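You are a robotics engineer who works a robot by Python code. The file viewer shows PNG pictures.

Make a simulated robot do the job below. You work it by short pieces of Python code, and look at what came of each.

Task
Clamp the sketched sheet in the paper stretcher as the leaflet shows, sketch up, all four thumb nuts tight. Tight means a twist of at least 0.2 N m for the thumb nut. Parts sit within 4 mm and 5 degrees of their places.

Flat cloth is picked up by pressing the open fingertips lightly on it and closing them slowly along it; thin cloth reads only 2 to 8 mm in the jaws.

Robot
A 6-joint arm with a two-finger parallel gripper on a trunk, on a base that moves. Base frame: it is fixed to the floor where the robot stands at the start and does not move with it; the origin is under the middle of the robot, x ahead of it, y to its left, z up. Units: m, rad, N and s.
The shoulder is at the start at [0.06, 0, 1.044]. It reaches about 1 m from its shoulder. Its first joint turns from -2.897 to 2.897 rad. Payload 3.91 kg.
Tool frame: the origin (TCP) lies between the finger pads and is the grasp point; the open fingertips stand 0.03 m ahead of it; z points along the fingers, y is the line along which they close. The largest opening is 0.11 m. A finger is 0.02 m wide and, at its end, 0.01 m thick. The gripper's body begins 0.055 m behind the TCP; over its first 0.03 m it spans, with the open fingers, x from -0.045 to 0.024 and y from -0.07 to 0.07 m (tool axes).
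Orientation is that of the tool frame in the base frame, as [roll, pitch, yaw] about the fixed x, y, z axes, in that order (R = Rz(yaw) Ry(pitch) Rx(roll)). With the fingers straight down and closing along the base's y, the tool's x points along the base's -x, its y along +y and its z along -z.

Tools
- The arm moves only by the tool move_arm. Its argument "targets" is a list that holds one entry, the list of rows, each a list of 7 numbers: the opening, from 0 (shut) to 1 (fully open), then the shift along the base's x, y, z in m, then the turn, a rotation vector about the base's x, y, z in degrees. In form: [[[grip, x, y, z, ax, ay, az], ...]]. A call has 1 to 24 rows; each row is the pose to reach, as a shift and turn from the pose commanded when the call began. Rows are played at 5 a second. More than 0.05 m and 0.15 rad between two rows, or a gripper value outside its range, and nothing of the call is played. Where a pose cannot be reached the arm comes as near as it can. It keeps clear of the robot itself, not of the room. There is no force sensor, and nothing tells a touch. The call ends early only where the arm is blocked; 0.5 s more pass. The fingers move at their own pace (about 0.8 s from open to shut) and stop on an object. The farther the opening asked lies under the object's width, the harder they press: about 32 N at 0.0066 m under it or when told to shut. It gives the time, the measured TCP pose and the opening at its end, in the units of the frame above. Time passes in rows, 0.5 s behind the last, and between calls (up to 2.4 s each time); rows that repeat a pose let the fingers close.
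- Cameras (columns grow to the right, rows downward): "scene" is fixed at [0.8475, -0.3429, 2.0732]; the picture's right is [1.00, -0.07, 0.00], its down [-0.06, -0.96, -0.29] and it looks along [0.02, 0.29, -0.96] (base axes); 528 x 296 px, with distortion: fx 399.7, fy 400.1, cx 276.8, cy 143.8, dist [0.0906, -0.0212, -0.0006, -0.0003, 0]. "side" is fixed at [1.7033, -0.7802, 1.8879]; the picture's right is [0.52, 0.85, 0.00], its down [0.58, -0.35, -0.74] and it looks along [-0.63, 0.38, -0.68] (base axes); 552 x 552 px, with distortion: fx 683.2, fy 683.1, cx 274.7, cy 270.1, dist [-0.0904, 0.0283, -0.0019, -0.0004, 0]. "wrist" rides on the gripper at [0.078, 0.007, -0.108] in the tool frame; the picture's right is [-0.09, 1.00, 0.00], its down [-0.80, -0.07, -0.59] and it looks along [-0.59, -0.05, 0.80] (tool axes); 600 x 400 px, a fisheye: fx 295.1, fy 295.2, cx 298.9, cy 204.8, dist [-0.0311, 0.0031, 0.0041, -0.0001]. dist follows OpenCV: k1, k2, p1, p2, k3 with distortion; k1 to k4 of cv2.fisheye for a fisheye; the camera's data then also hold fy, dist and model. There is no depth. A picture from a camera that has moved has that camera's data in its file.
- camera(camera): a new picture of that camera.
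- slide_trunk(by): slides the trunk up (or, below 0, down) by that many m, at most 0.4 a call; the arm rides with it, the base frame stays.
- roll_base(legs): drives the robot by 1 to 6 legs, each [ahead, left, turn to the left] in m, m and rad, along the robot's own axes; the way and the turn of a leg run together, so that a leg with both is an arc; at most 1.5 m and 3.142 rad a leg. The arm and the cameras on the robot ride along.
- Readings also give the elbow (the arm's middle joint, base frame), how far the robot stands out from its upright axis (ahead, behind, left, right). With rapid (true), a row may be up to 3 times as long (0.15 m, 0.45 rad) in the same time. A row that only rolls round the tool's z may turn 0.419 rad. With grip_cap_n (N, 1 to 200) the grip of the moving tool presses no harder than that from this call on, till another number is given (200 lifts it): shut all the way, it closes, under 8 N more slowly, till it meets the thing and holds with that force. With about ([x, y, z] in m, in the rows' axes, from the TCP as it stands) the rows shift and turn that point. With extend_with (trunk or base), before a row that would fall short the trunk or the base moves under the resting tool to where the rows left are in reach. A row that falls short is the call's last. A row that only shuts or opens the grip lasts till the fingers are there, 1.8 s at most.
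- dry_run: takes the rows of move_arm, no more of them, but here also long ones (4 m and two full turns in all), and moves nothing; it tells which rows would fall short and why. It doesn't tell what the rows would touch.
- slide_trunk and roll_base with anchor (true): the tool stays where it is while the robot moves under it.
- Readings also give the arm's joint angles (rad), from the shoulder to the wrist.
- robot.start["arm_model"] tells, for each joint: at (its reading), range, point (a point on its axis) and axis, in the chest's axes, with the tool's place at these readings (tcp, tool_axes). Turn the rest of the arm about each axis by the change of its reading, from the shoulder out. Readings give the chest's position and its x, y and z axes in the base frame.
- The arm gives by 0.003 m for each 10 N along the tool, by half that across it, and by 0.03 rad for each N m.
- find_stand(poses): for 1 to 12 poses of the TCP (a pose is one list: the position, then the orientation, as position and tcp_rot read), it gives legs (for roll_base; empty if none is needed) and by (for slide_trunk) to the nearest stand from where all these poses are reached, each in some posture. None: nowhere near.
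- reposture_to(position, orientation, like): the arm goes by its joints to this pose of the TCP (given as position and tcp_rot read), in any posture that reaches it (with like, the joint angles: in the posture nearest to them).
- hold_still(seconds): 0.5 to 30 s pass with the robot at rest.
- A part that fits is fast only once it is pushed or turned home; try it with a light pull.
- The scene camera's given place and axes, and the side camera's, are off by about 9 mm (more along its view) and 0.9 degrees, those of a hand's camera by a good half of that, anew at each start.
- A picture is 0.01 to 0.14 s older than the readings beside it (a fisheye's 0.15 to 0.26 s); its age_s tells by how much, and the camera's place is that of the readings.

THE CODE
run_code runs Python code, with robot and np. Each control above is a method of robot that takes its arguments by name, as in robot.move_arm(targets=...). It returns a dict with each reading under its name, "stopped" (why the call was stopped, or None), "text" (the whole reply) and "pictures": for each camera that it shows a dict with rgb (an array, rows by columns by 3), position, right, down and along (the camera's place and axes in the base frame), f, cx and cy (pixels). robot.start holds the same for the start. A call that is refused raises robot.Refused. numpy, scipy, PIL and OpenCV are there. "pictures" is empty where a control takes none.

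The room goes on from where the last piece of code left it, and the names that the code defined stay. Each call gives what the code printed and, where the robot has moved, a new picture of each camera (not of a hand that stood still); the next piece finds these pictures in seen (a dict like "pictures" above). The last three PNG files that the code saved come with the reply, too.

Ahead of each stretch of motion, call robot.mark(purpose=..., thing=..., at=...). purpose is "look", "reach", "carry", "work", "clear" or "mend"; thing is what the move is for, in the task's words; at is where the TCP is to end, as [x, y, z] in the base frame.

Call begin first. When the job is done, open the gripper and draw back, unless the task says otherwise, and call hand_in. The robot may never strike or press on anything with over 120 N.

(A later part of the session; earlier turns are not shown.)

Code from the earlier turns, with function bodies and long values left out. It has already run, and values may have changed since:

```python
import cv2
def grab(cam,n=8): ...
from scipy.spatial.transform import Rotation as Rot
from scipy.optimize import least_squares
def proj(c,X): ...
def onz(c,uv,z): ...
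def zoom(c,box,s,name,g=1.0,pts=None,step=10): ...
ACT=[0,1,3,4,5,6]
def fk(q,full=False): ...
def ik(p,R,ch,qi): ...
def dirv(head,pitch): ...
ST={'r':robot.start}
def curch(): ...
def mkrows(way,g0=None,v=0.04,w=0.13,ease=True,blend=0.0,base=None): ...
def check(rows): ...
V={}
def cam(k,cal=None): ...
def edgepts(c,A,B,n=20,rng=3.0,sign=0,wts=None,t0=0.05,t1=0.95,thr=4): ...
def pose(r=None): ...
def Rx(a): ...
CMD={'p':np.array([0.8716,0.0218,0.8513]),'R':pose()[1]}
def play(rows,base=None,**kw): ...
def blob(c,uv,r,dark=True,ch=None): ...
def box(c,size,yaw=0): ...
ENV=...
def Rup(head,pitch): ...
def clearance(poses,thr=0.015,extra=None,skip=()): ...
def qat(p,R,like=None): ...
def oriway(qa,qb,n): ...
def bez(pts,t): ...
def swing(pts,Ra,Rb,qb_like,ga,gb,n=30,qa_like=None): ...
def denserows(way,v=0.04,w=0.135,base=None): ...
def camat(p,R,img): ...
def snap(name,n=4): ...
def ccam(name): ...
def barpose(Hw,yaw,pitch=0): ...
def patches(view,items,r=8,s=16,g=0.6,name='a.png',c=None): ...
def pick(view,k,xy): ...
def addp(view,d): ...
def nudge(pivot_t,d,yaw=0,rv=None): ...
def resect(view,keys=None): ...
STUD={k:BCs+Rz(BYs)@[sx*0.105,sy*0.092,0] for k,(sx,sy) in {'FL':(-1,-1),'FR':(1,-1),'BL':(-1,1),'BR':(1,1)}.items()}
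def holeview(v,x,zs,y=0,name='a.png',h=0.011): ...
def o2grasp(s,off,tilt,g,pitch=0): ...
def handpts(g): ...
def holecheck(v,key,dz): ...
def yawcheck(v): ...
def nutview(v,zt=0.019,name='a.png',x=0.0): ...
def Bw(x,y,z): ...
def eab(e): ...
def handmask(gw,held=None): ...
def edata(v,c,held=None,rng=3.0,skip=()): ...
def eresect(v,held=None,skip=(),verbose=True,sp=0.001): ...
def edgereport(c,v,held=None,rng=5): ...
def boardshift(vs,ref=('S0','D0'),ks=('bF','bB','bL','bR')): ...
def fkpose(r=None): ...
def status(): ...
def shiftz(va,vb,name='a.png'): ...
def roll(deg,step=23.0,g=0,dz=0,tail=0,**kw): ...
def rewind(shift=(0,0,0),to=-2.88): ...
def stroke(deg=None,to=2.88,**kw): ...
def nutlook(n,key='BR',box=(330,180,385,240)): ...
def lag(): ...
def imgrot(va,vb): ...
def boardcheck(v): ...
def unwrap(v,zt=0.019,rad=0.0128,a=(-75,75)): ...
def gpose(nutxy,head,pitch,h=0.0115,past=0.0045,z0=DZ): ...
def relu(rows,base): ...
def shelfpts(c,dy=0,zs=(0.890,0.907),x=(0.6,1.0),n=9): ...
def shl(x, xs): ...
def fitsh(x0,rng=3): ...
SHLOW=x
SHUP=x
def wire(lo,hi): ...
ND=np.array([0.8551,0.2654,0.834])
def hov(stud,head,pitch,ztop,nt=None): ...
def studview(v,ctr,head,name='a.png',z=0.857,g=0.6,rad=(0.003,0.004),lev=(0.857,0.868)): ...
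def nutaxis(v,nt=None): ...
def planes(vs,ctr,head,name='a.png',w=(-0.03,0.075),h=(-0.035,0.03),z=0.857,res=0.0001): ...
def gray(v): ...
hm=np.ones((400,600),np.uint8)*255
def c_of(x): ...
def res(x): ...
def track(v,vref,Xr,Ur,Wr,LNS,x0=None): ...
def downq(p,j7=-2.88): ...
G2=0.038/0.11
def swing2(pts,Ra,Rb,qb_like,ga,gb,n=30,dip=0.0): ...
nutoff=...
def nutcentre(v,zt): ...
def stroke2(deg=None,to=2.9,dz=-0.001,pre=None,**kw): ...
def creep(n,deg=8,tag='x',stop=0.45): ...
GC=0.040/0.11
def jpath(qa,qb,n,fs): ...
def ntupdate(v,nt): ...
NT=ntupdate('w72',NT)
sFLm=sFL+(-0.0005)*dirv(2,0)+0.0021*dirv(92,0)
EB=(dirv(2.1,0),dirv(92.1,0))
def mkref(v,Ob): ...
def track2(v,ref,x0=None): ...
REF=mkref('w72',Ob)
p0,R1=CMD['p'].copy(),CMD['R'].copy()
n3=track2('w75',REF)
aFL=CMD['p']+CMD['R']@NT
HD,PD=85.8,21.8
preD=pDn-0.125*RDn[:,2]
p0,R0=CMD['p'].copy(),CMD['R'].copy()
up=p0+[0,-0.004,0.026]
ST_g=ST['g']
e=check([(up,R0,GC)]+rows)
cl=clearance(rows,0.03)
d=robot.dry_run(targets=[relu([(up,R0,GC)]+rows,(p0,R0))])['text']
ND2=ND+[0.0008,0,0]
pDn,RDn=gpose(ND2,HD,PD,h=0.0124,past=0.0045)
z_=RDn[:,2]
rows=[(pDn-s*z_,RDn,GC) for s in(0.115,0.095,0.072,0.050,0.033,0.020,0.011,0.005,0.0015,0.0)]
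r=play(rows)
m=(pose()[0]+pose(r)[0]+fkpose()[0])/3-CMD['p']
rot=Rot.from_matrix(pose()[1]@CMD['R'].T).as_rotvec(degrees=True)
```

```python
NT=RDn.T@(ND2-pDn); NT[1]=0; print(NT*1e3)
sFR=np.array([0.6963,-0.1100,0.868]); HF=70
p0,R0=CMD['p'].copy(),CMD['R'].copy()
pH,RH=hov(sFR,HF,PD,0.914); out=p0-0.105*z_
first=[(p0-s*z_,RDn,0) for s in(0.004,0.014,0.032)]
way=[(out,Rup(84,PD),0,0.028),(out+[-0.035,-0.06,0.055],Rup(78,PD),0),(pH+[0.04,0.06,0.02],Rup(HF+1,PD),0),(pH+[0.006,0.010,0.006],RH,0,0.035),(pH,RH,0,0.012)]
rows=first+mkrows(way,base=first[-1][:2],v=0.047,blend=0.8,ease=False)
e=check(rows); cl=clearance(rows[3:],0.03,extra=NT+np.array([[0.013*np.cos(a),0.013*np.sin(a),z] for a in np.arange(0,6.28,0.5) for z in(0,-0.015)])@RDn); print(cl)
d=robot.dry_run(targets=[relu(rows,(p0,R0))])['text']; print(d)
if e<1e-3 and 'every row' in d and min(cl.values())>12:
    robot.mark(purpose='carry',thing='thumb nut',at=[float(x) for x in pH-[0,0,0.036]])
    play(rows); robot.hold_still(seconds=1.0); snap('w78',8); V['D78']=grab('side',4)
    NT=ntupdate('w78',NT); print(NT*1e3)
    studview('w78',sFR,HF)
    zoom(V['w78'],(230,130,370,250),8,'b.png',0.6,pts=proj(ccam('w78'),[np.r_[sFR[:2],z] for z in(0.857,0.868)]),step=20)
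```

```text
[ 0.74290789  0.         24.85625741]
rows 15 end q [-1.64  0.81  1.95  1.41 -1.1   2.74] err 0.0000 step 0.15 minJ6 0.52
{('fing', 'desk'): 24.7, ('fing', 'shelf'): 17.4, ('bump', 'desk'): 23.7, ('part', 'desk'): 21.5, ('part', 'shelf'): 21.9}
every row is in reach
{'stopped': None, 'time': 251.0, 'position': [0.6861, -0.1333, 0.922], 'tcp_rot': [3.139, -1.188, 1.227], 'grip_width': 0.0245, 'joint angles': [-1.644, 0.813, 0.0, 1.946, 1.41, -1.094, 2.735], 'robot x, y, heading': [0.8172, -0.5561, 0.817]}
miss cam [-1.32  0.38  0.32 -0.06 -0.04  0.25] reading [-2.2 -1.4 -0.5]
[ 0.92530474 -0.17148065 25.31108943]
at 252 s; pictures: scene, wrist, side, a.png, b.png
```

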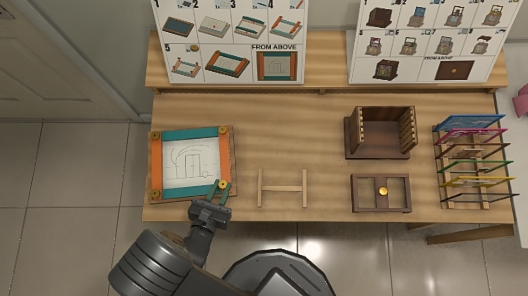

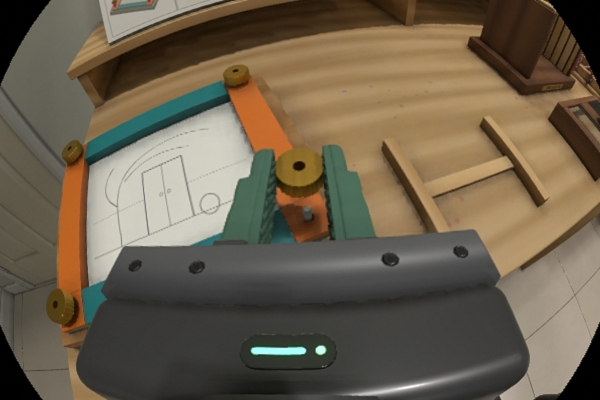

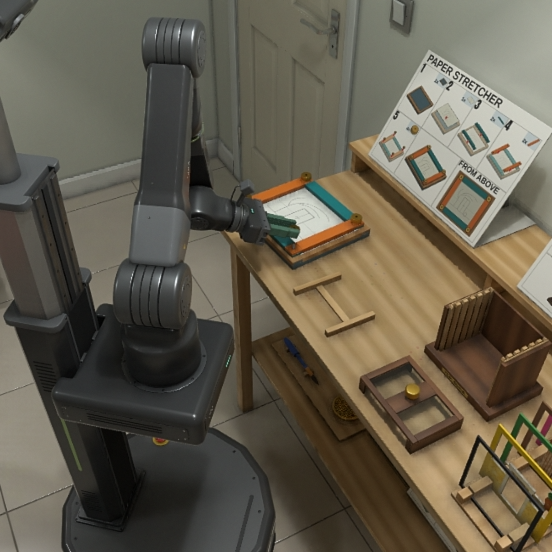

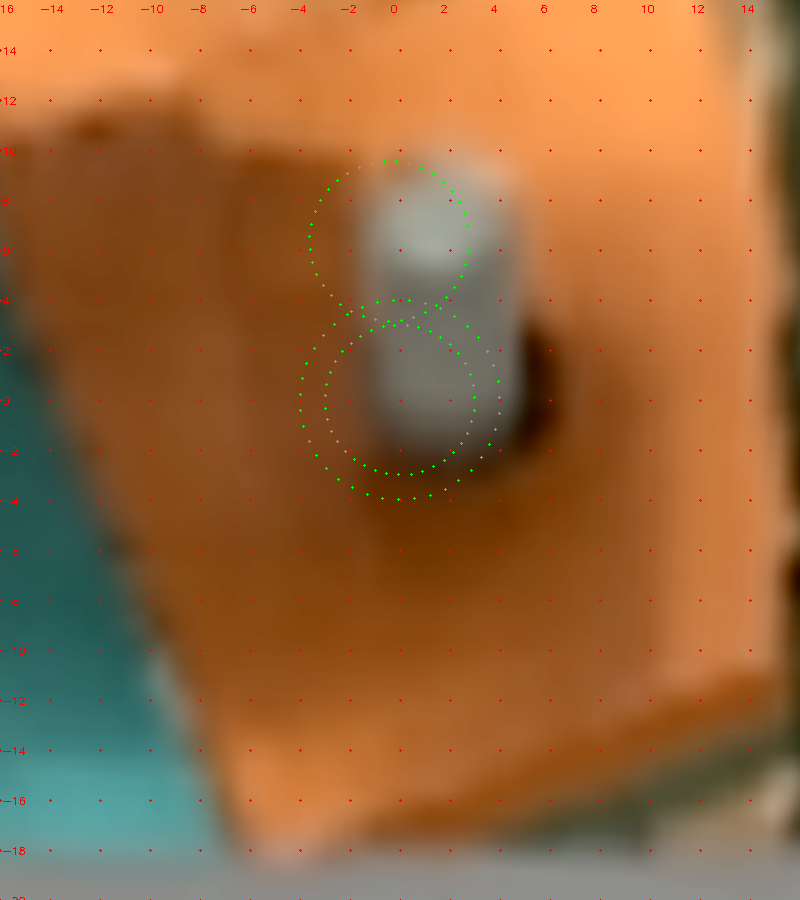

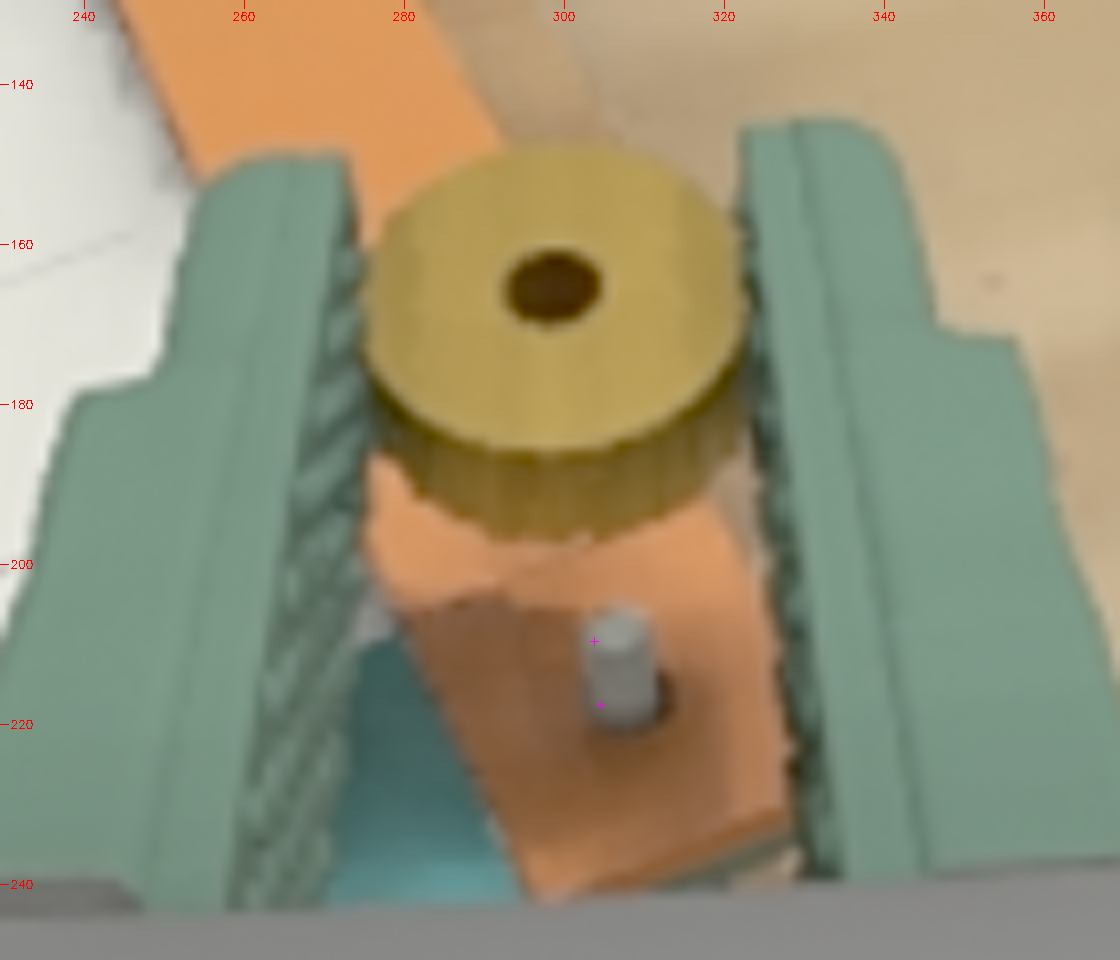

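```python
sFRm=sFR+0.00195*dirv(HF-90,0)+0.0007*dirv(HF,0)
Ob=np.r_[sFRm[:2],0]-0.21*EB[0]
REF=mkref('w78',Ob)
c=ccam('w78'); mk=np.zeros((400,600),np.uint8); mk[100:215,385:560]=255
for u_ in cv2.goodFeaturesToTrack(gray('w78'),12,0.05,8,mask=mk&hm,blockSize=5)[:,0].astype(float): REF[1].append((onz(c,u_,0.830)[0],None))
print(len(REF[1])); n0=track2('w78',REF); print('off',np.round((n0-sFRm)*1e3,2))
p0,R1=CMD['p'].copy(),CMD['R'].copy(); d=np.r_[sFRm[:2],0.8855]-n0
play([(p0+d*[0.5,0.5,0.2],R1,0),(p0+d*[1,1,0.55],R1,0),(p0+d*[1,1,0.85],R1,0),(p0+d,R1,0)]); robot.hold_still(seconds=0.6); snap('w79',8)
n1=track2('w79',REF); print('off',np.round((n1-sFRm)*1e3,2),'top',round(n1[2],4))
planes(['w78','w79'],sFRm,92,h=(-0.022,0.05),w=(-0.05,0.025))
```

```text
40
w78 corr [0. 0. 0. 0. 0. 0.] res near 0.00 far 0.00 25 15
off [-2.16  0.56 45.99]
{'stopped': None, 'time': 253.3, 'position': [0.6898, -0.1348, 0.8924], 'tcp_rot': [3.137, -1.188, 1.227], 'grip_width': 0.0245, 'joint angles': [-1.648, 0.909, 0.0, 1.943, 1.368, -1.112, 2.836], 'robot x, y, heading': [0.8172, -0.5561, 0.817]}
miss cam [-0.29  0.45 -0.53 -0.09 -0.05  0.19] reading [-0.7 -2.3 -1.7]
w79 corr [ 1.54 -0.04 -0.58 -0.07 -0.07  0.05] res near 0.15 far 1.72 25 14
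off [ 1.55 -0.06 16.88] top 0.8849
at 254 s; pictures: scene, wrist, side, a.png
```

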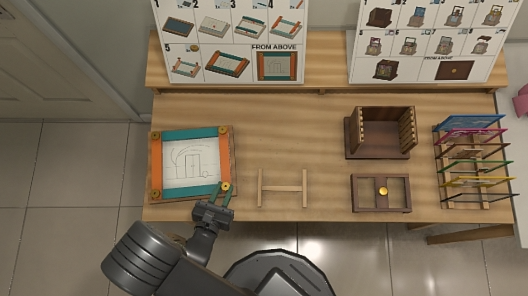

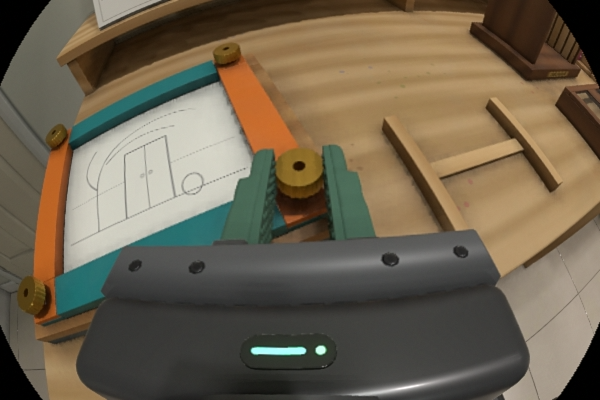

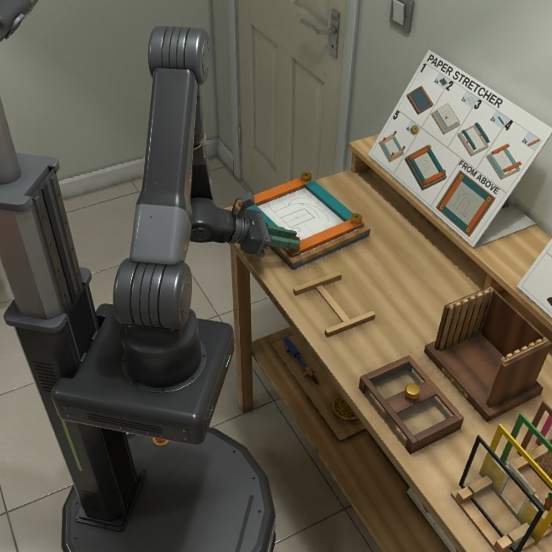

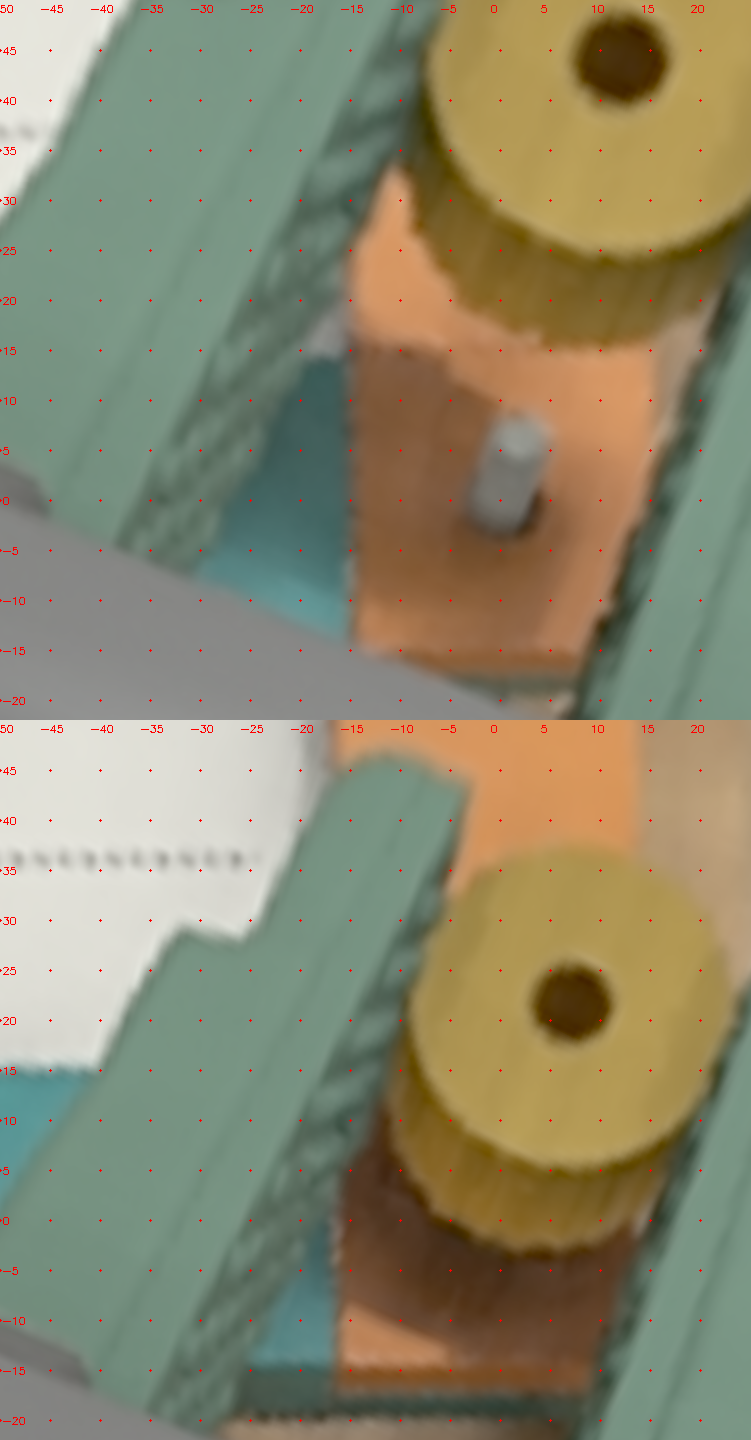

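```python
p0=CMD['p'].copy(); d=np.array([-0.001,0.0001,-0.0005])
play([(p0+d,R1,0)]); robot.hold_still(seconds=0.5); snap('w80',8)
n1=track2('w80',REF); print('off',np.round((n1-sFRm)*1e3,2),'top',round(n1[2],4))
if np.linalg.norm((n1-sFRm)[:2])<0.0007:
    p0=CMD['p'].copy(); d=(sFRm-n1)*[0.5,0.5,0]
    play([(p0+d+[0,0,z],R1,0) for z in(-0.001,-0.0025,-0.004,-0.004)]); snap('w81',6)
    n2=track2('w81',REF); print('off',np.round((n2-sFRm)*1e3,2),'top',round(n2[2],4)); status()
```

```text
{'stopped': None, 'time': 254.2, 'position': [0.6902, -0.1342, 0.8912], 'tcp_rot': [3.137, -1.188, 1.227], 'grip_width': 0.0245, 'joint angles': [-1.648, 0.913, 0.0, 1.939, 1.37, -1.114, 2.834], 'robot x, y, heading': [0.8172, -0.5561, 0.817]}
miss cam [-0.39 -0.32 -0.19  0.02 -0.07  0.23] reading [ 0.7 -1.8 -2.4]
w80 corr [ 1.48  0.76  0.03 -0.78  0.03 -0.  ] res near 0.58 far 1.18 25 14
off [ 0.48  0.75 16.75] top 0.8847
at 255 s; pictures: scene, wrist, side
```

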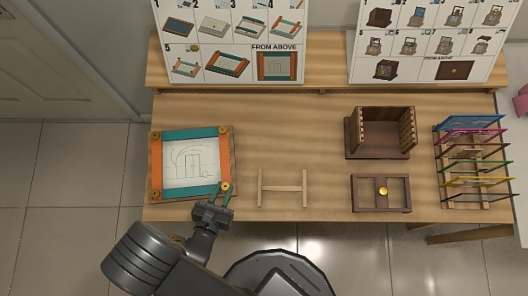

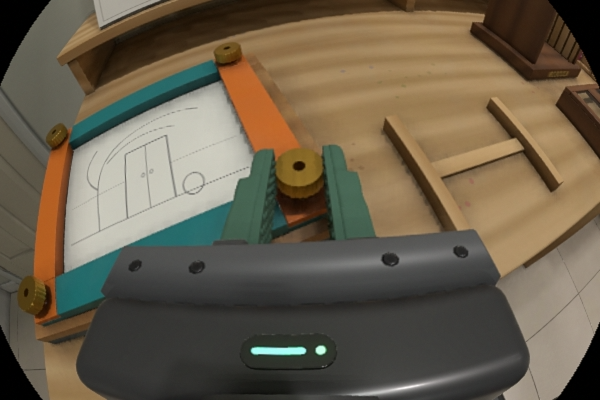

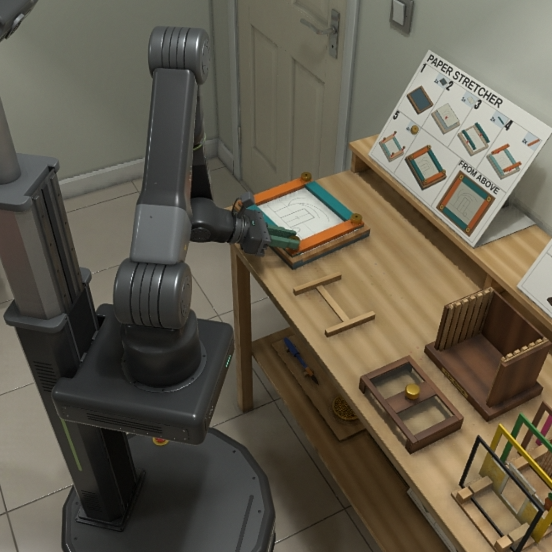

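```python
REF=(REF[0],[f for f in REF[1] if f[1] is not None])
for v in('w79','w80'):
    n1=track2(v,REF); print('off',np.round((n1-sFRm)*1e3,2),'top',round(n1[2],4))
O=np.r_[sFRm[:2],0.857]
def baredges(v):
    c=ccam(v); o=[]
    for (a,b_),(c_,d_) in(((-0.0155,-0.012),(-0.0155,0.000)),((-0.0155,0.075),(-0.0155,0.15)),((-0.008,-0.015),(0.006,-0.015)),((-0.12,0.015),(-0.065,0.015))):
        A,B=O+a*EB[0]+b_*EB[1],O+c_*EB[0]+d_*EB[1]; Y=onz(c,edgepts(c,A,B,n=12,rng=2.8),0.857)-O
        o.append(round(float(np.median(Y@(EB[0] if a==c_ else EB[1])))*1e3,2))
    print(v,o)
for v in('w78','w79','w80'): baredges(v)
```

```text
w79 corr [ 1.61 -0.3  -0.64 -0.01 -0.    0.02] res near 0.16 far -1.00 25 0
off [ 1.63 -0.32 16.84] top 0.8848
w80 corr [ 1.51  0.27 -1.29 -0.04  0.06 -0.  ] res near 0.18 far -1.00 25 0
off [ 0.5   0.37 15.71] top 0.8837
w78 [-14.75, -14.64, -15.07, 14.51]
w79 [-16.21, -16.02, -14.61, 15.47]
w80 [-16.01, -16.14, -14.8, 15.32]
at 255 s; pictures: none, as the robot has not moved
```

```python
p0=CMD['p'].copy(); d=np.array([-0.0003,-0.0001,0])
play([(p0+d+[0,0,z],R1,0) for z in(-0.0008,-0.0022,-0.0036,-0.0036)]); snap('w81',6)
n2=track2('w81',REF); print('off',np.round((n2-sFRm)*1e3,2),'top',round(n2[2],4)); status()
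if n2[2]<0.8822 and np.linalg.norm(Rot.from_matrix(V['w81']['tR']@V['w80']['tR'].T).as_rotvec(degrees=True))<0.25:
    p0=CMD['p'].copy()
    play([(p0+[0,0,z],R1,0) for z in(-0.0015,-0.003,-0.0036,-0.0036)]); snap('w82',6)
    n3=track2('w82',REF); print('off',np.round((n3-sFRm)*1e3,2),'top',round(n3[2],4)); status()
```

```text
{'stopped': None, 'time': 255.6, 'position': [0.6889, -0.1341, 0.8881], 'tcp_rot': [3.139, -1.188, 1.227], 'grip_width': 0.0245, 'joint angles': [-1.648, 0.922, 0.0, 1.937, 1.365, -1.114, 2.843], 'robot x, y, heading': [0.8172, -0.5561, 0.817]}
miss cam [ 0.66  0.46  0.67 -0.11 -0.11  0.33] reading [-0.3 -1.6 -1.9]
w81 corr [ 1.29  0.58  0.56  0.02  0.02 -0.08] res near 0.11 far -1.00 25 0
off [-0.    0.57 13.95] top 0.8819
cmd z 0.8900 fk-cmd [-0.9 -0.1 -0.2] fk rot [-0.14 -0.13  0.2 ]
{'stopped': None, 'time': 256.5, 'position': [0.6889, -0.1335, 0.8872], 'tcp_rot': [3.137, -1.188, 1.229], 'grip_width': 0.0245, 'joint angles': [-1.649, 0.932, 0.0, 1.934, 1.363, -1.115, 2.85], 'robot x, y, heading': [0.8172, -0.5561, 0.817]}
miss cam [ 0.37 -0.12 -0.1  -0.14 -0.03  0.28] reading [-0.3 -1.   0.8]
w82 corr [ 1.41  0.83  0.53 -0.01  0.05 -0.01] res near 0.22 far -1.00 25 0
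off [ 0.09  0.81 10.28] top 0.8783
cmd z 0.8864 fk-cmd [-1.2 -0.1  0.1] fk rot [-0.2  -0.14  0.2 ]
at 257 s; pictures: scene, wrist, side
```

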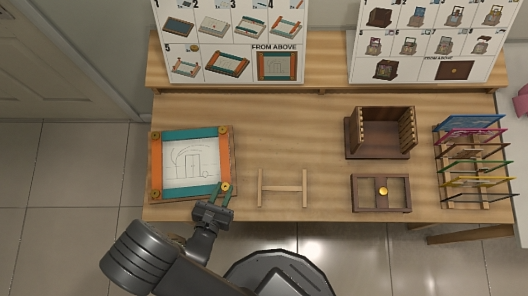

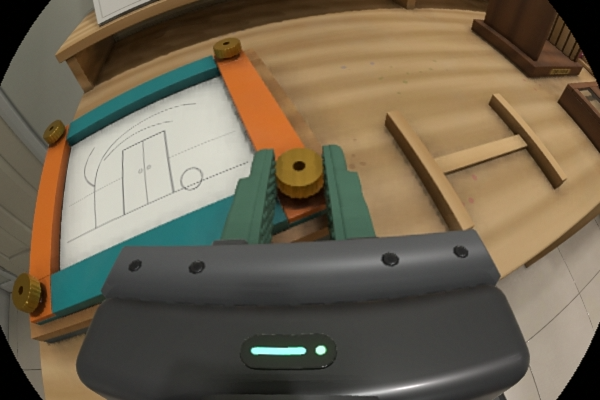

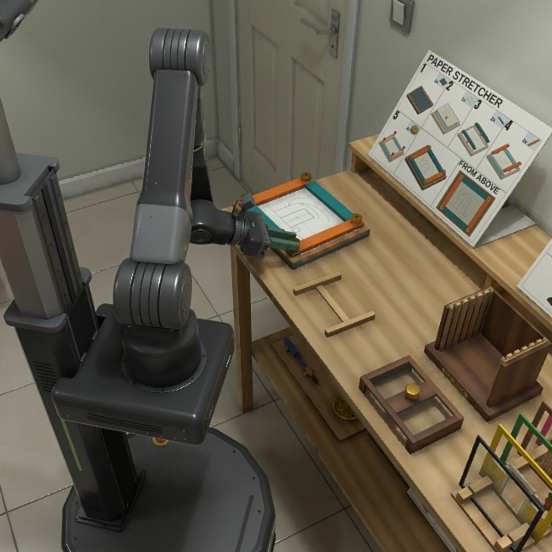

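```python
aFR=CMD['p']+CMD['R']@NT; print('FR axis',aFR)
ENV['nutFR']=box([aFR[0],aFR[1],0.8675],[0.026,0.026,0.021],70)
p0,R0=CMD['p'].copy(),CMD['R'].copy(); up=p0+[0,0,0.024]
pD=np.array([0.6968,-0.1115,0.8955]); qD,RD,hd=downq(pD,-2.9); top=pD+[0,0,0.03]; print(np.round(qD,2),hd)
def wpath(pts,Ra,Rb,qb_like,n=60,fs={}):
    ch=curch(); qa=qat(pts[0],Ra); qb=qat(pts[-1],Rb,qb_like); q=qa.copy(); out=[]
    for t in np.linspace(0,1,n+1)[1:]:
        for i in(4,5,6): q[i]=qa[i]+(qb[i]-qa[i])*fs.get(i,lambda s:s)(t)
        P=bez(pts,t)
        def f(x):
            qq=q.copy(); qq[[0,1,3]]=x; return ch[0]+ch[1]@fk(qq)[0]-P
        q[[0,1,3]]=least_squares(f,q[[0,1,3]],xtol=1e-12,ftol=1e-12).x
        out.append((P,ch[1]@fk(q)[1],q.copy()))
    out[-1]=(out[-1][0],Rb,qb); return out
J=wpath([up,up+[0,0,0.04],top+[0,0,0.04],top],R0,RD,qD,fs={5:lambda s:1-(1-s)**1.4,4:lambda s:1-(1-s)**1.6})
for a,b_,q in J[5::6]: print(np.round(a,3),np.round(b_[:,2],2),np.round(q[ACT],2))
print(clearance([(a,b_,G2) for a,b_,q in J],0.04))
ST_g=ST['g']; ST['g']=G2; rows=denserows([(a,b_,G2) for a,b_,q in J],0.03,0.30,(up,R0)); ST['g']=ST_g
rows+=[(pD+[0,0,0.02],RD,G2),(pD+[0,0,0.008],RD,G2),(pD,RD,G2)]
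q=qat(up,R0)
for a,b_,g in rows: q,e=ik(a,b_,curch(),q); print(np.round(q[[4,5,6]],2),end=' ')
print(len(rows),robot.dry_run(targets=[relu(([(up,R0,G2)]+rows)[:24],(p0,R0))])['text'])
```

```text
FR axis [ 0.69716402 -0.11003747  0.87781128]
[-1.27  0.68  0.    1.77  0.    0.69 -2.9 ] 106.05855331564773
[ 0.689 -0.132  0.922] [ 0.1   0.85 -0.51] [-1.57  0.71  2.05  1.17 -0.85  2.22]
[ 0.69  -0.13   0.931] [-0.08  0.79 -0.61] [-1.48  0.6   2.1   0.97 -0.6   1.65]
[ 0.691 -0.128  0.939] [-0.2   0.7  -0.69] [-1.39  0.53  2.1   0.79 -0.37  1.08]
[ 0.692 -0.125  0.944] [-0.27  0.59 -0.76] [-1.31  0.48  2.08  0.61 -0.15  0.51]
[ 0.693 -0.122  0.948] [-0.3   0.48 -0.83] [-1.27  0.46  2.03  0.46  0.06 -0.06]
[ 0.694 -0.119  0.949] [-0.28  0.36 -0.89] [-1.24  0.46  1.97  0.32  0.25 -0.63]
[ 0.695 -0.116  0.947] [-0.22  0.25 -0.94] [-1.24  0.49  1.91  0.2   0.42 -1.19]
[ 0.696 -0.114  0.943] [-0.14  0.15 -0.98] [-1.25  0.52  1.84  0.11  0.57 -1.76]
[ 0.697 -0.112  0.936] [-0.06  0.06 -1.  ] [-1.26  0.57  1.79  0.04  0.7  -2.33]
[ 0.697 -0.112  0.926] [ 0.  0. -1.] [-1.27  0.62  1.75  0.    0.77 -2.9 ]
{('fing', 'studFR'): 25.0, ('fing', 'bars'): 29.3, ('fing', 'nutFR'): 10.8}
[ 1.34 -1.05  2.67] [ 1.25 -0.94  2.42] [ 1.16 -0.83  2.18] [ 1.07 -0.72  1.93] [ 0.98 -0.61  1.67] [ 0.9  -0.51  1.42] [ 0.82 -0.41  1.18] [ 0.74 -0.31  0.93] [ 0.66 -0.21  0.69] [ 0.59 -0.12  0.45] [ 0.47 -0.05  0.27] [ 0.47  0.05 -0.03] [ 0.41  0.13 -0.27] [ 0.35  0.21 -0.51] [ 0.3   0.29 -0.75] [ 0.25  0.36 -0.98] [ 0.2   0.43 -1.23] [ 0.15  0.5  -1.47] [ 0.12  0.56 -1.72] [ 0.08  0.62 -1.97] [ 0.05  0.68 -2.22] [ 0.02  0.72 -2.49] [ 0.01  0.76 -2.76] [ 0.    0.77 -2.9 ] [ 0.    0.74 -2.9 ] [ 0.    0.71 -2.9 ] [ 0.    0.69 -2.9 ] 27 every row is in reach
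at 257 s; pictures: scene, wrist, side
```

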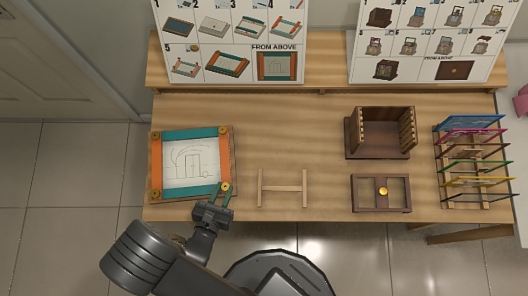

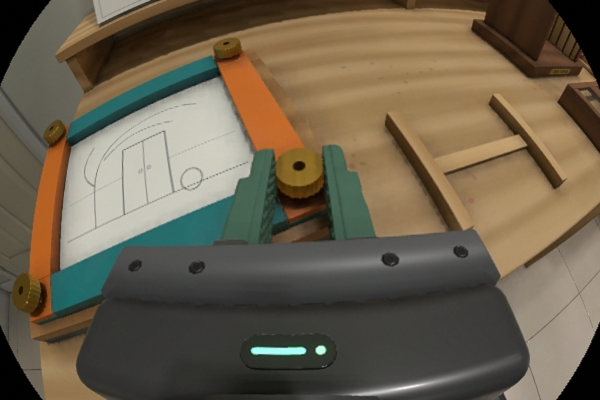

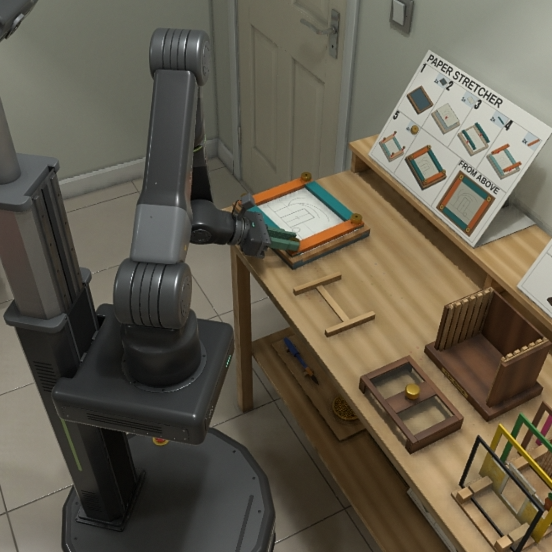

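```python
up=p0+[0,0,0.032]
J=wpath([up,up+[0,0,0.035],top+[0,0,0.04],top],R0,RD,qD,fs={5:lambda s:1-(1-s)**1.4,4:lambda s:1-(1-s)**1.6})
ST_g=ST['g']; ST['g']=G2; rows=denserows([(a,b_,G2) for a,b_,q in J],0.03,0.31,(up,R0)); ST['g']=ST_g
d=robot.dry_run(targets=[relu(([(up,R0,G2)]+rows)[:24],(p0,R0))])['text']; print(len(rows),d,clearance(rows,0.03))
if 'every row' in d and len(rows)<=24:
    robot.mark(purpose='clear',thing='thumb nut',at=[float(x) for x in up])
    play([(p0,R0,G2),(p0+[0,0,0.010],R0,G2),(up,R0,G2)])
    robot.mark(purpose='reach',thing='thumb nut',at=[float(x) for x in pD])
    r=play(rows,rapid=True)
    if np.abs(np.array(r['joint angles'])-J[-1][2]).max()<0.08:
        play([(pD+[0,0,0.02],RD,G2),(pD+[0,0,0.008],RD,G2),(pD,RD,G2)]); robot.hold_still(seconds=0.6)
        snap('w83',6); V['D83']=grab('side',4); sh=nutoff('w83',0.8775); nutview('w83',zt=0.018); boardcheck('D83')
        uF=proj(cam('D30'),STUD['FR']+[0,0,0.008])[0]; print(np.round(blob(V['D83'],uF,2.2),2))
```

```text
23 every row is in reach {('fing', 'nutFR'): 16.0, ('fing', 'studFR'): 29.3}
{'stopped': None, 'time': 258.2, 'position': [0.6899, -0.1332, 0.919], 'tcp_rot': [3.133, -1.188, 1.233], 'grip_width': 0.0372, 'joint angles': [-1.641, 0.826, 0.0, 1.953, 1.398, -1.096, 2.752], 'robot x, y, heading': [0.8172, -0.5561, 0.817]}
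miss cam [-0.39 -0.16  1.07 -0.11 -0.13  0.25] reading [ 0.7 -0.7  0.6]
{'stopped': None, 'time': 263.2, 'position': [0.6972, -0.1112, 0.9247], 'tcp_rot': [3.139, 0.003, 1.855], 'grip_width': 0.0372, 'joint angles': [-1.279, 0.623, 0.0, 1.745, 0.0, 0.777, -2.899], 'robot x, y, heading': [0.8172, -0.5561, 0.817]}
miss cam [-0.73  2.46 -0.27 -0.07 -0.14  0.34] reading [ 0.4  0.3 -0.8]
{'stopped': None, 'time': 264.9, 'position': [0.6984, -0.1115, 0.8944], 'tcp_rot': [3.141, 0.001, 1.852], 'grip_width': 0.0372, 'joint angles': [-1.278, 0.682, 0.0, 1.765, 0.0, 0.695, -2.897], 'robot x, y, heading': [0.8172, -0.5561, 0.817]}
miss cam [ 1.34  1.64  0.77 -0.15  0.09  0.04] reading [ 1.6  0.  -1.1]
w83 nut in tool [ 0.23 -1.43 18.  ] shift [-1.44 -0.17]
board edges (start: bF 1.5 1.0, bR 2.9 1.4): ['bF 1.7 2.0', 'bR 2.4 3.1']
[293.18 241.43]
at 266 s; pictures: scene, wrist, side, a.png
```

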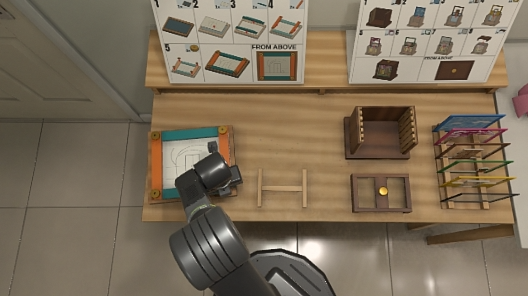

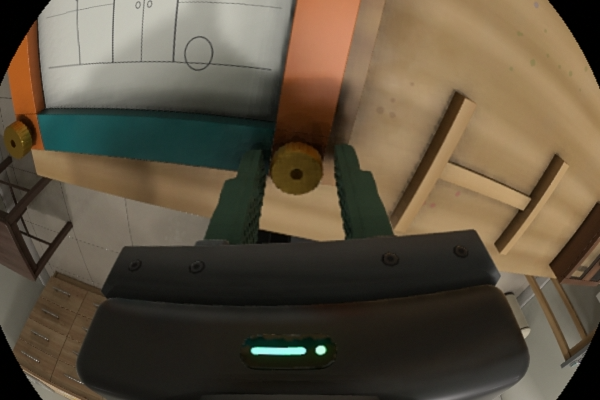

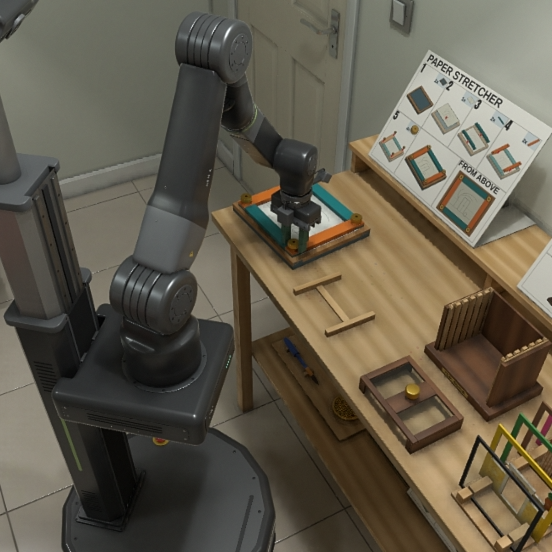

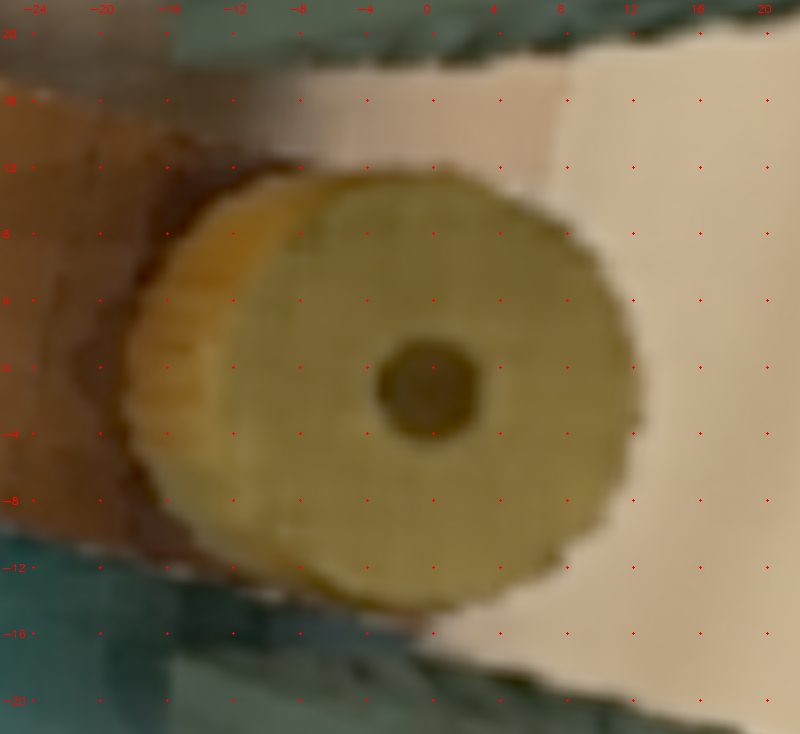

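```python
robot.mark(purpose='work',thing='thumb nut',at=[0.696,-0.1118,0.8915])
stroke2(pre=(-0.0009,-0.0003,0),dz=-0.0013); lag()
snap('w84',4); V['D84']=grab('side',4); nutoff('w84',0.8765); print(np.round(blob(V['D84'],uF,2.2),2))
rewind(to=-2.9); snap('w85',6); sh=nutoff('w85',0.8765); nutview('w85',zt=0.0177); status()
V['D85']=grab('side',4); print(np.round(blob(V['D85'],uF,2.2),2)); boardcheck('D85')
```

```text
{'stopped': None, 'time': 269.4, 'position': [0.6959, -0.1121, 0.8924], 'tcp_rot': [3.14, 0.004, 2.332], 'grip_width': 0.0247, 'joint angles': [-1.281, 0.686, 0.0, 1.765, -0.002, 0.691, 2.913], 'robot x, y, heading': [0.8172, -0.556, 0.817]}
miss cam [ 0.92  0.46 -0.35 -0.14 -0.12 -0.25] reading [ 0.  -0.3 -1.8]
cmd z 0.8942 fk-cmd [-1.   0.1 -0.7] fk rot [-0.1  -0.18 -0.37]
lag [-0.25 -0.3  -0.37]
w84 nut in tool [ 0.24  0.02 17.7 ] shift [-0.15  0.18]
[293.52 241.65]
{'stopped': None, 'time': 273.6, 'position': [0.6958, -0.113, 0.8931], 'tcp_rot': [-3.14, 0.005, 1.87], 'grip_width': 0.0334, 'joint angles': [-1.281, 0.686, 0.0, 1.761, 0.002, 0.698, -2.913], 'robot x, y, heading': [0.8172, -0.5561, 0.817]}
miss cam [-0.65  0.34  0.21 -0.3  -0.02  0.19] reading [-0.1 -1.2 -1.1]
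w85 nut in tool [ 1.42  0.48 17.7 ] shift [0.04 1.49]
cmd z 0.8942 fk-cmd [-1.9 -0.1 -0.1] fk rot [-0.31 -0.15  0.2 ]
[293.46 241.58]
board edges (start: bF 1.5 1.0, bR 2.9 1.4): ['bF 1.1 2.4', 'bR 2.1 2.8']
at 274 s; pictures: scene, wrist, side, a.png
```

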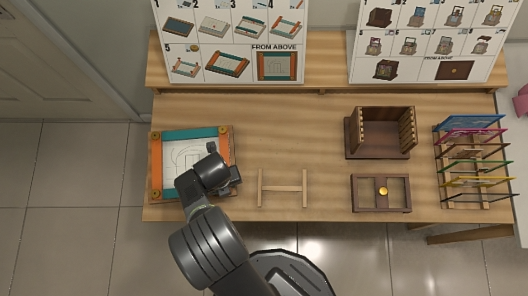

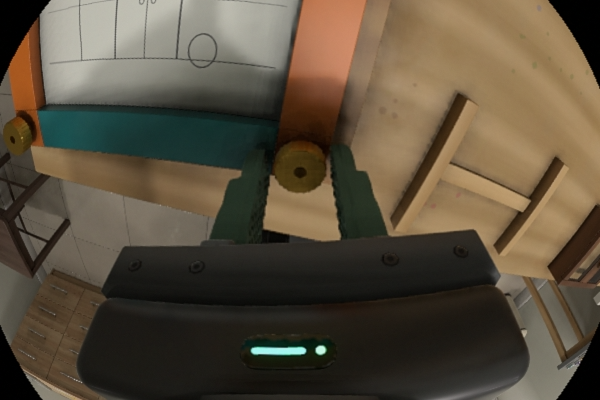

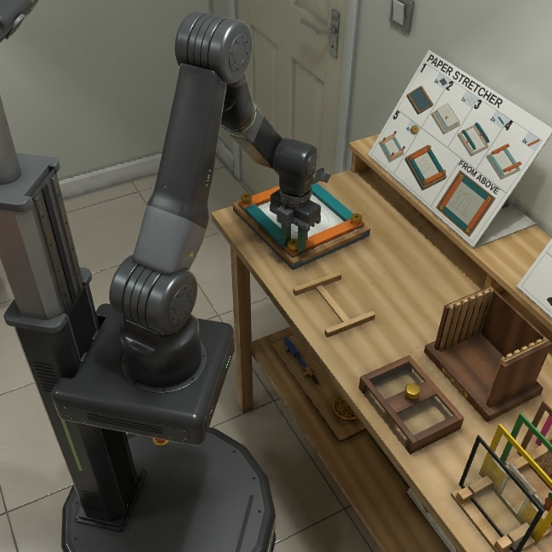

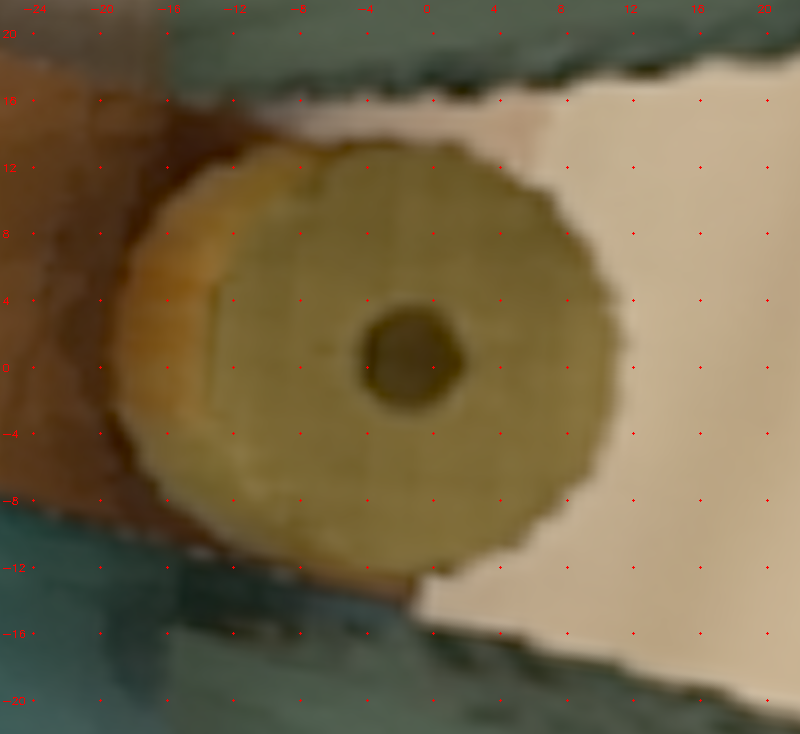

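```python
stroke2(pre=(0.0,0.0007,0.0002),dz=-0.001); l=lag()
V['D86']=grab('side',4); print(np.round(blob(V['D86'],uF,2.2),2))
for i in range(2):
    if l>0.1: break
    rewind(to=-2.9); snap('w86_%d'%i,3); sh=nutoff('w86_%d'%i,0.8755-0.001*i)
    stroke2(dz=-0.0008,pre=sh*0.5 if np.linalg.norm(sh)>0.0012 else None); l=lag()
    V['D86']=grab('side',4); print(np.round(blob(V['D86'],uF,2.2),2))
snap('w87',6); nutoff('w87',0.8735); nutview('w87',zt=0.018); boardcheck('D86')
```

```text
{'stopped': None, 'time': 277.4, 'position': [0.6974, -0.1121, 0.8932], 'tcp_rot': [-3.14, 0.006, 2.336], 'grip_width': 0.0247, 'joint angles': [-1.281, 0.689, 0.0, 1.759, 0.0, 0.7, 2.906], 'robot x, y, heading': [0.8172, -0.556, 0.817]}
miss cam [-0.74 -1.09 -0.35 -0.4  -0.26 -0.09] reading [ 1.5 -1.  -0.2]
cmd z 0.8934 fk-cmd [-1.4 -0.6  0.1] fk rot [-0.41 -0.29 -0.06]
lag [-0.09 -0.07 -0.06]
[293.4  242.06]
{'stopped': None, 'time': 281.7, 'position': [0.696, -0.112, 0.8908], 'tcp_rot': [3.141, 0.006, 1.865], 'grip_width': 0.0334, 'joint angles': [-1.281, 0.691, 0.0, 1.761, 0.002, 0.695, -2.908], 'robot x, y, heading': [0.8172, -0.5561, 0.817]}
miss cam [-0.93 -0.76 -1.42 -0.33 -0.16  0.39] reading [ 0.1 -0.9 -2.6]
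w86_0 nut in tool [-0.12  0.53 17.9 ] shift [0.54 0.03]
{'stopped': None, 'time': 285.6, 'position': [0.6964, -0.1136, 0.8923], 'tcp_rot': [-3.14, 0.003, 2.327], 'grip_width': 0.0247, 'joint angles': [-1.279, 0.691, 0.0, 1.765, 0.002, 0.693, 2.913], 'robot x, y, heading': [0.8172, -0.5561, 0.817]}
miss cam [ 1.15 -2.52  0.03 -0.4  -0.12 -0.47] reading [ 0.5 -2.5 -0.3]
cmd z 0.8926 fk-cmd [ 1.4 -3.7 -2.1] fk rot [-0.49 -0.25 -0.54]
lag [-0.47 -0.47 -0.54]
[293.35 242.41]
{'stopped': None, 'time': 289.4, 'position': [0.6961, -0.111, 0.8924], 'tcp_rot': [3.14, 0.005, 1.863], 'grip_width': 0.0335, 'joint angles': [-1.279, 0.689, 0.0, 1.761, 0.002, 0.696, -2.908], 'robot x, y, heading': [0.8172, -0.5561, 0.817]}
miss cam [ 0.55  0.82  0.86 -0.25 -0.06 -0.07] reading [ 0.2  0.1 -0.2]
w86_1 nut in tool [-0.02  0.48 18.1 ] shift [0.47 0.12]
{'stopped': None, 'time': 293.3, 'position': [0.6957, -0.1135, 0.8925], 'tcp_rot': [-3.138, 0.008, 2.339], 'grip_width': 0.0247, 'joint angles': [-1.279, 0.691, 0.0, 1.761, 0.002, 0.7, 2.901], 'robot x, y, heading': [0.8172, -0.5561, 0.817]}
miss cam [-0.19 -1.08  2.33 -0.53 -0.19 -0.08] reading [-0.2 -2.4  0.7]
cmd z 0.8918 fk-cmd [ 0.8 -3.3 -0.5] fk rot [-0.62 -0.35 -0.13]
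lag [-0.08 -0.07 -0.13]
[293.15 242.54]
w87 nut in tool [ 1.63  0.05 18.3 ] shift [-1.1   1.21]
board edges (start: bF 1.5 1.0, bR 2.9 1.4): ['bF 1.6 1.6', 'bR 2.5 3.0']
at 293 s; pictures: scene, wrist, side, a.png
```

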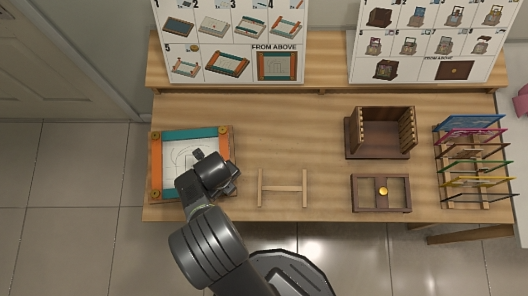

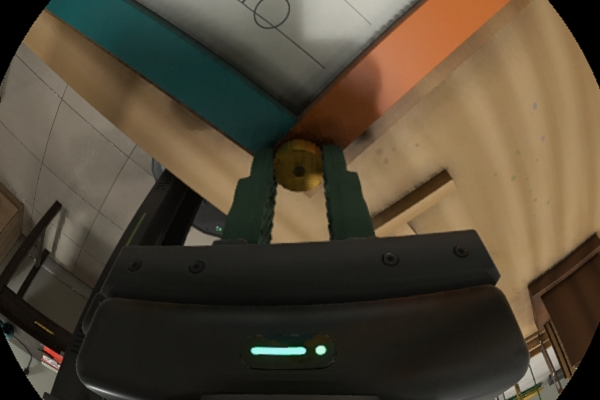

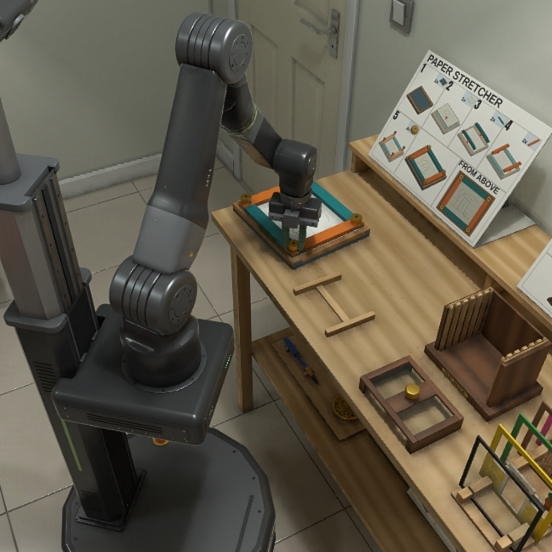

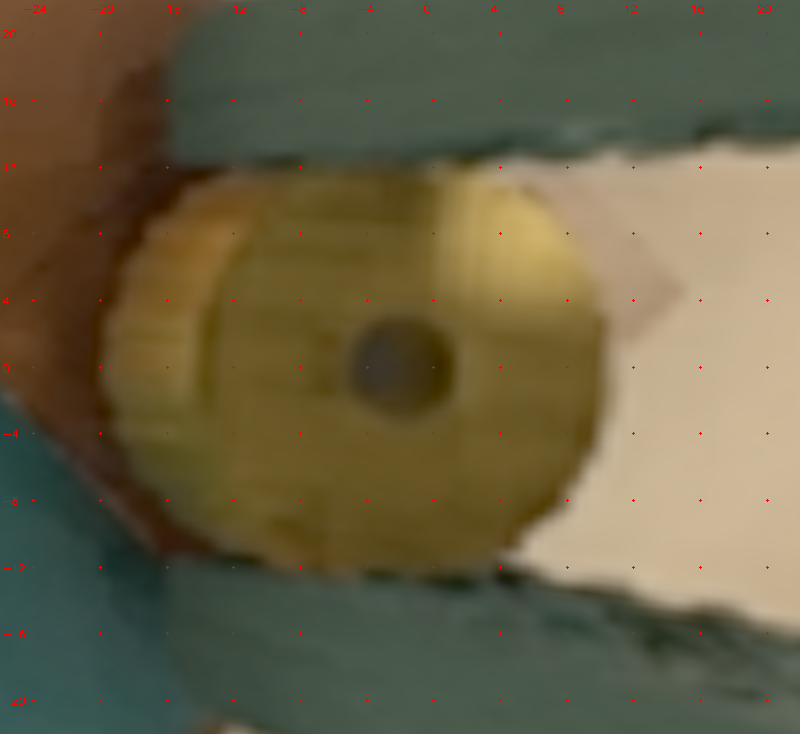

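```python
rewind(to=-2.9); snap('w88',4); sh=nutoff('w88',0.8735)
stroke2(deg=110,dz=-0.0002,pre=sh*0.5 if np.linalg.norm(sh)>0.0012 else None); l=lag()
if l<0.1: l=creep(9,deg=20,tag='89',stop=0.1)
```

```text
{'stopped': None, 'time': 297.2, 'position': [0.6961, -0.1138, 0.8904], 'tcp_rot': [-3.139, 0.007, 1.859], 'grip_width': 0.0338, 'joint angles': [-1.279, 0.691, 0.0, 1.761, 0.005, 0.691, -2.904], 'robot x, y, heading': [0.8172, -0.5561, 0.817]}
miss cam [ 0.24 -1.19  1.1  -0.32  0.13 -0.  ] reading [ 0.2 -2.7 -1.4]
w88 nut in tool [ 0.14 -0.03 18.3 ] shift [-0.07  0.12]
{'stopped': None, 'time': 299.2, 'position': [0.6976, -0.1127, 0.8921], 'tcp_rot': [3.136, -0.002, -0.059], 'grip_width': 0.0252, 'joint angles': [-1.279, 0.691, 0.0, 1.763, 0.002, 0.691, -0.983], 'robot x, y, heading': [0.8172, -0.5561, 0.817]}
miss cam [ 1.64 -0.32  1.51 -0.24 -0.18  0.04] reading [ 1.7 -1.6  0.5]
cmd z 0.8916 fk-cmd [ 0.5 -2.6 -0.6] fk rot [-0.28 -0.14  0.03]
lag [0.04 0.16 0.03]
0 J7 -0.637 grip 0.0247 lag [ 0.01  0.05 -0.07]
1 J7 -0.286 grip 0.0246 lag [0.17 0.11 0.04]
at 300 s; pictures: scene, wrist, side, a.png
```

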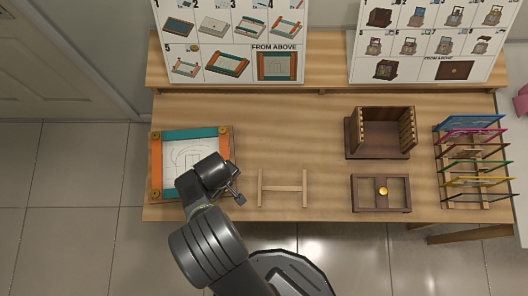

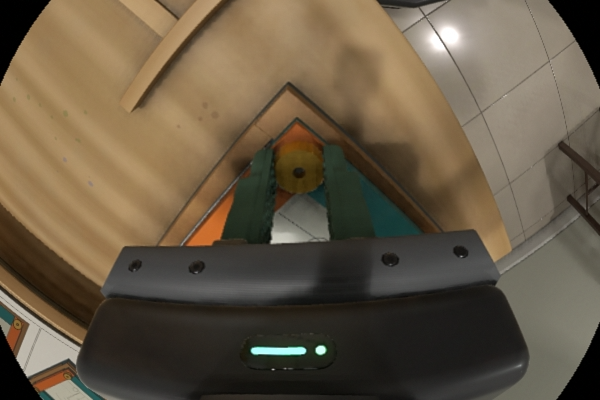

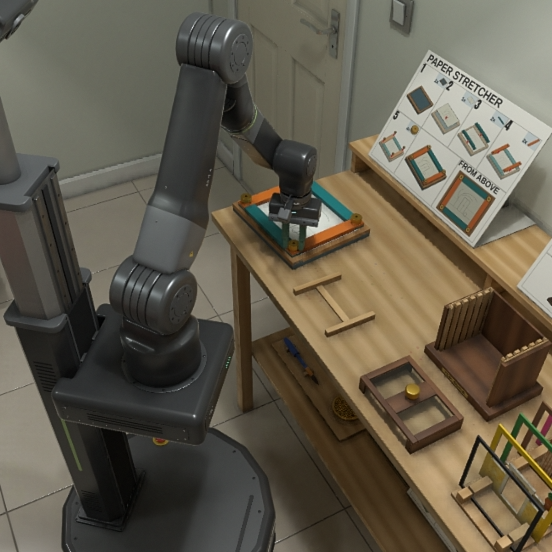

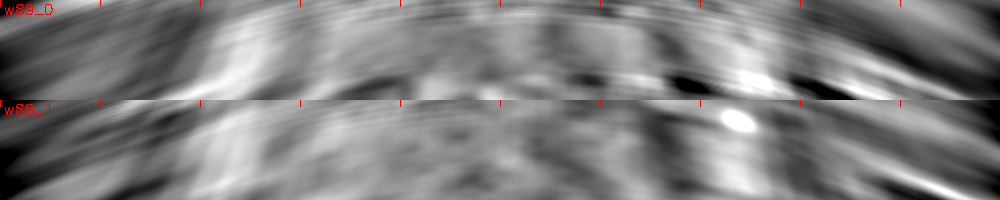

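```python
l=creep(8,deg=7,tag='90',stop=0.42)
```

```text
0 J7 -0.159 grip 0.0246 lag [0.24 0.29 0.11]
1 J7 -0.051 grip 0.0246 lag [0.63 0.65 0.68]
at 301 s; pictures: scene, wrist, side, a.png
```

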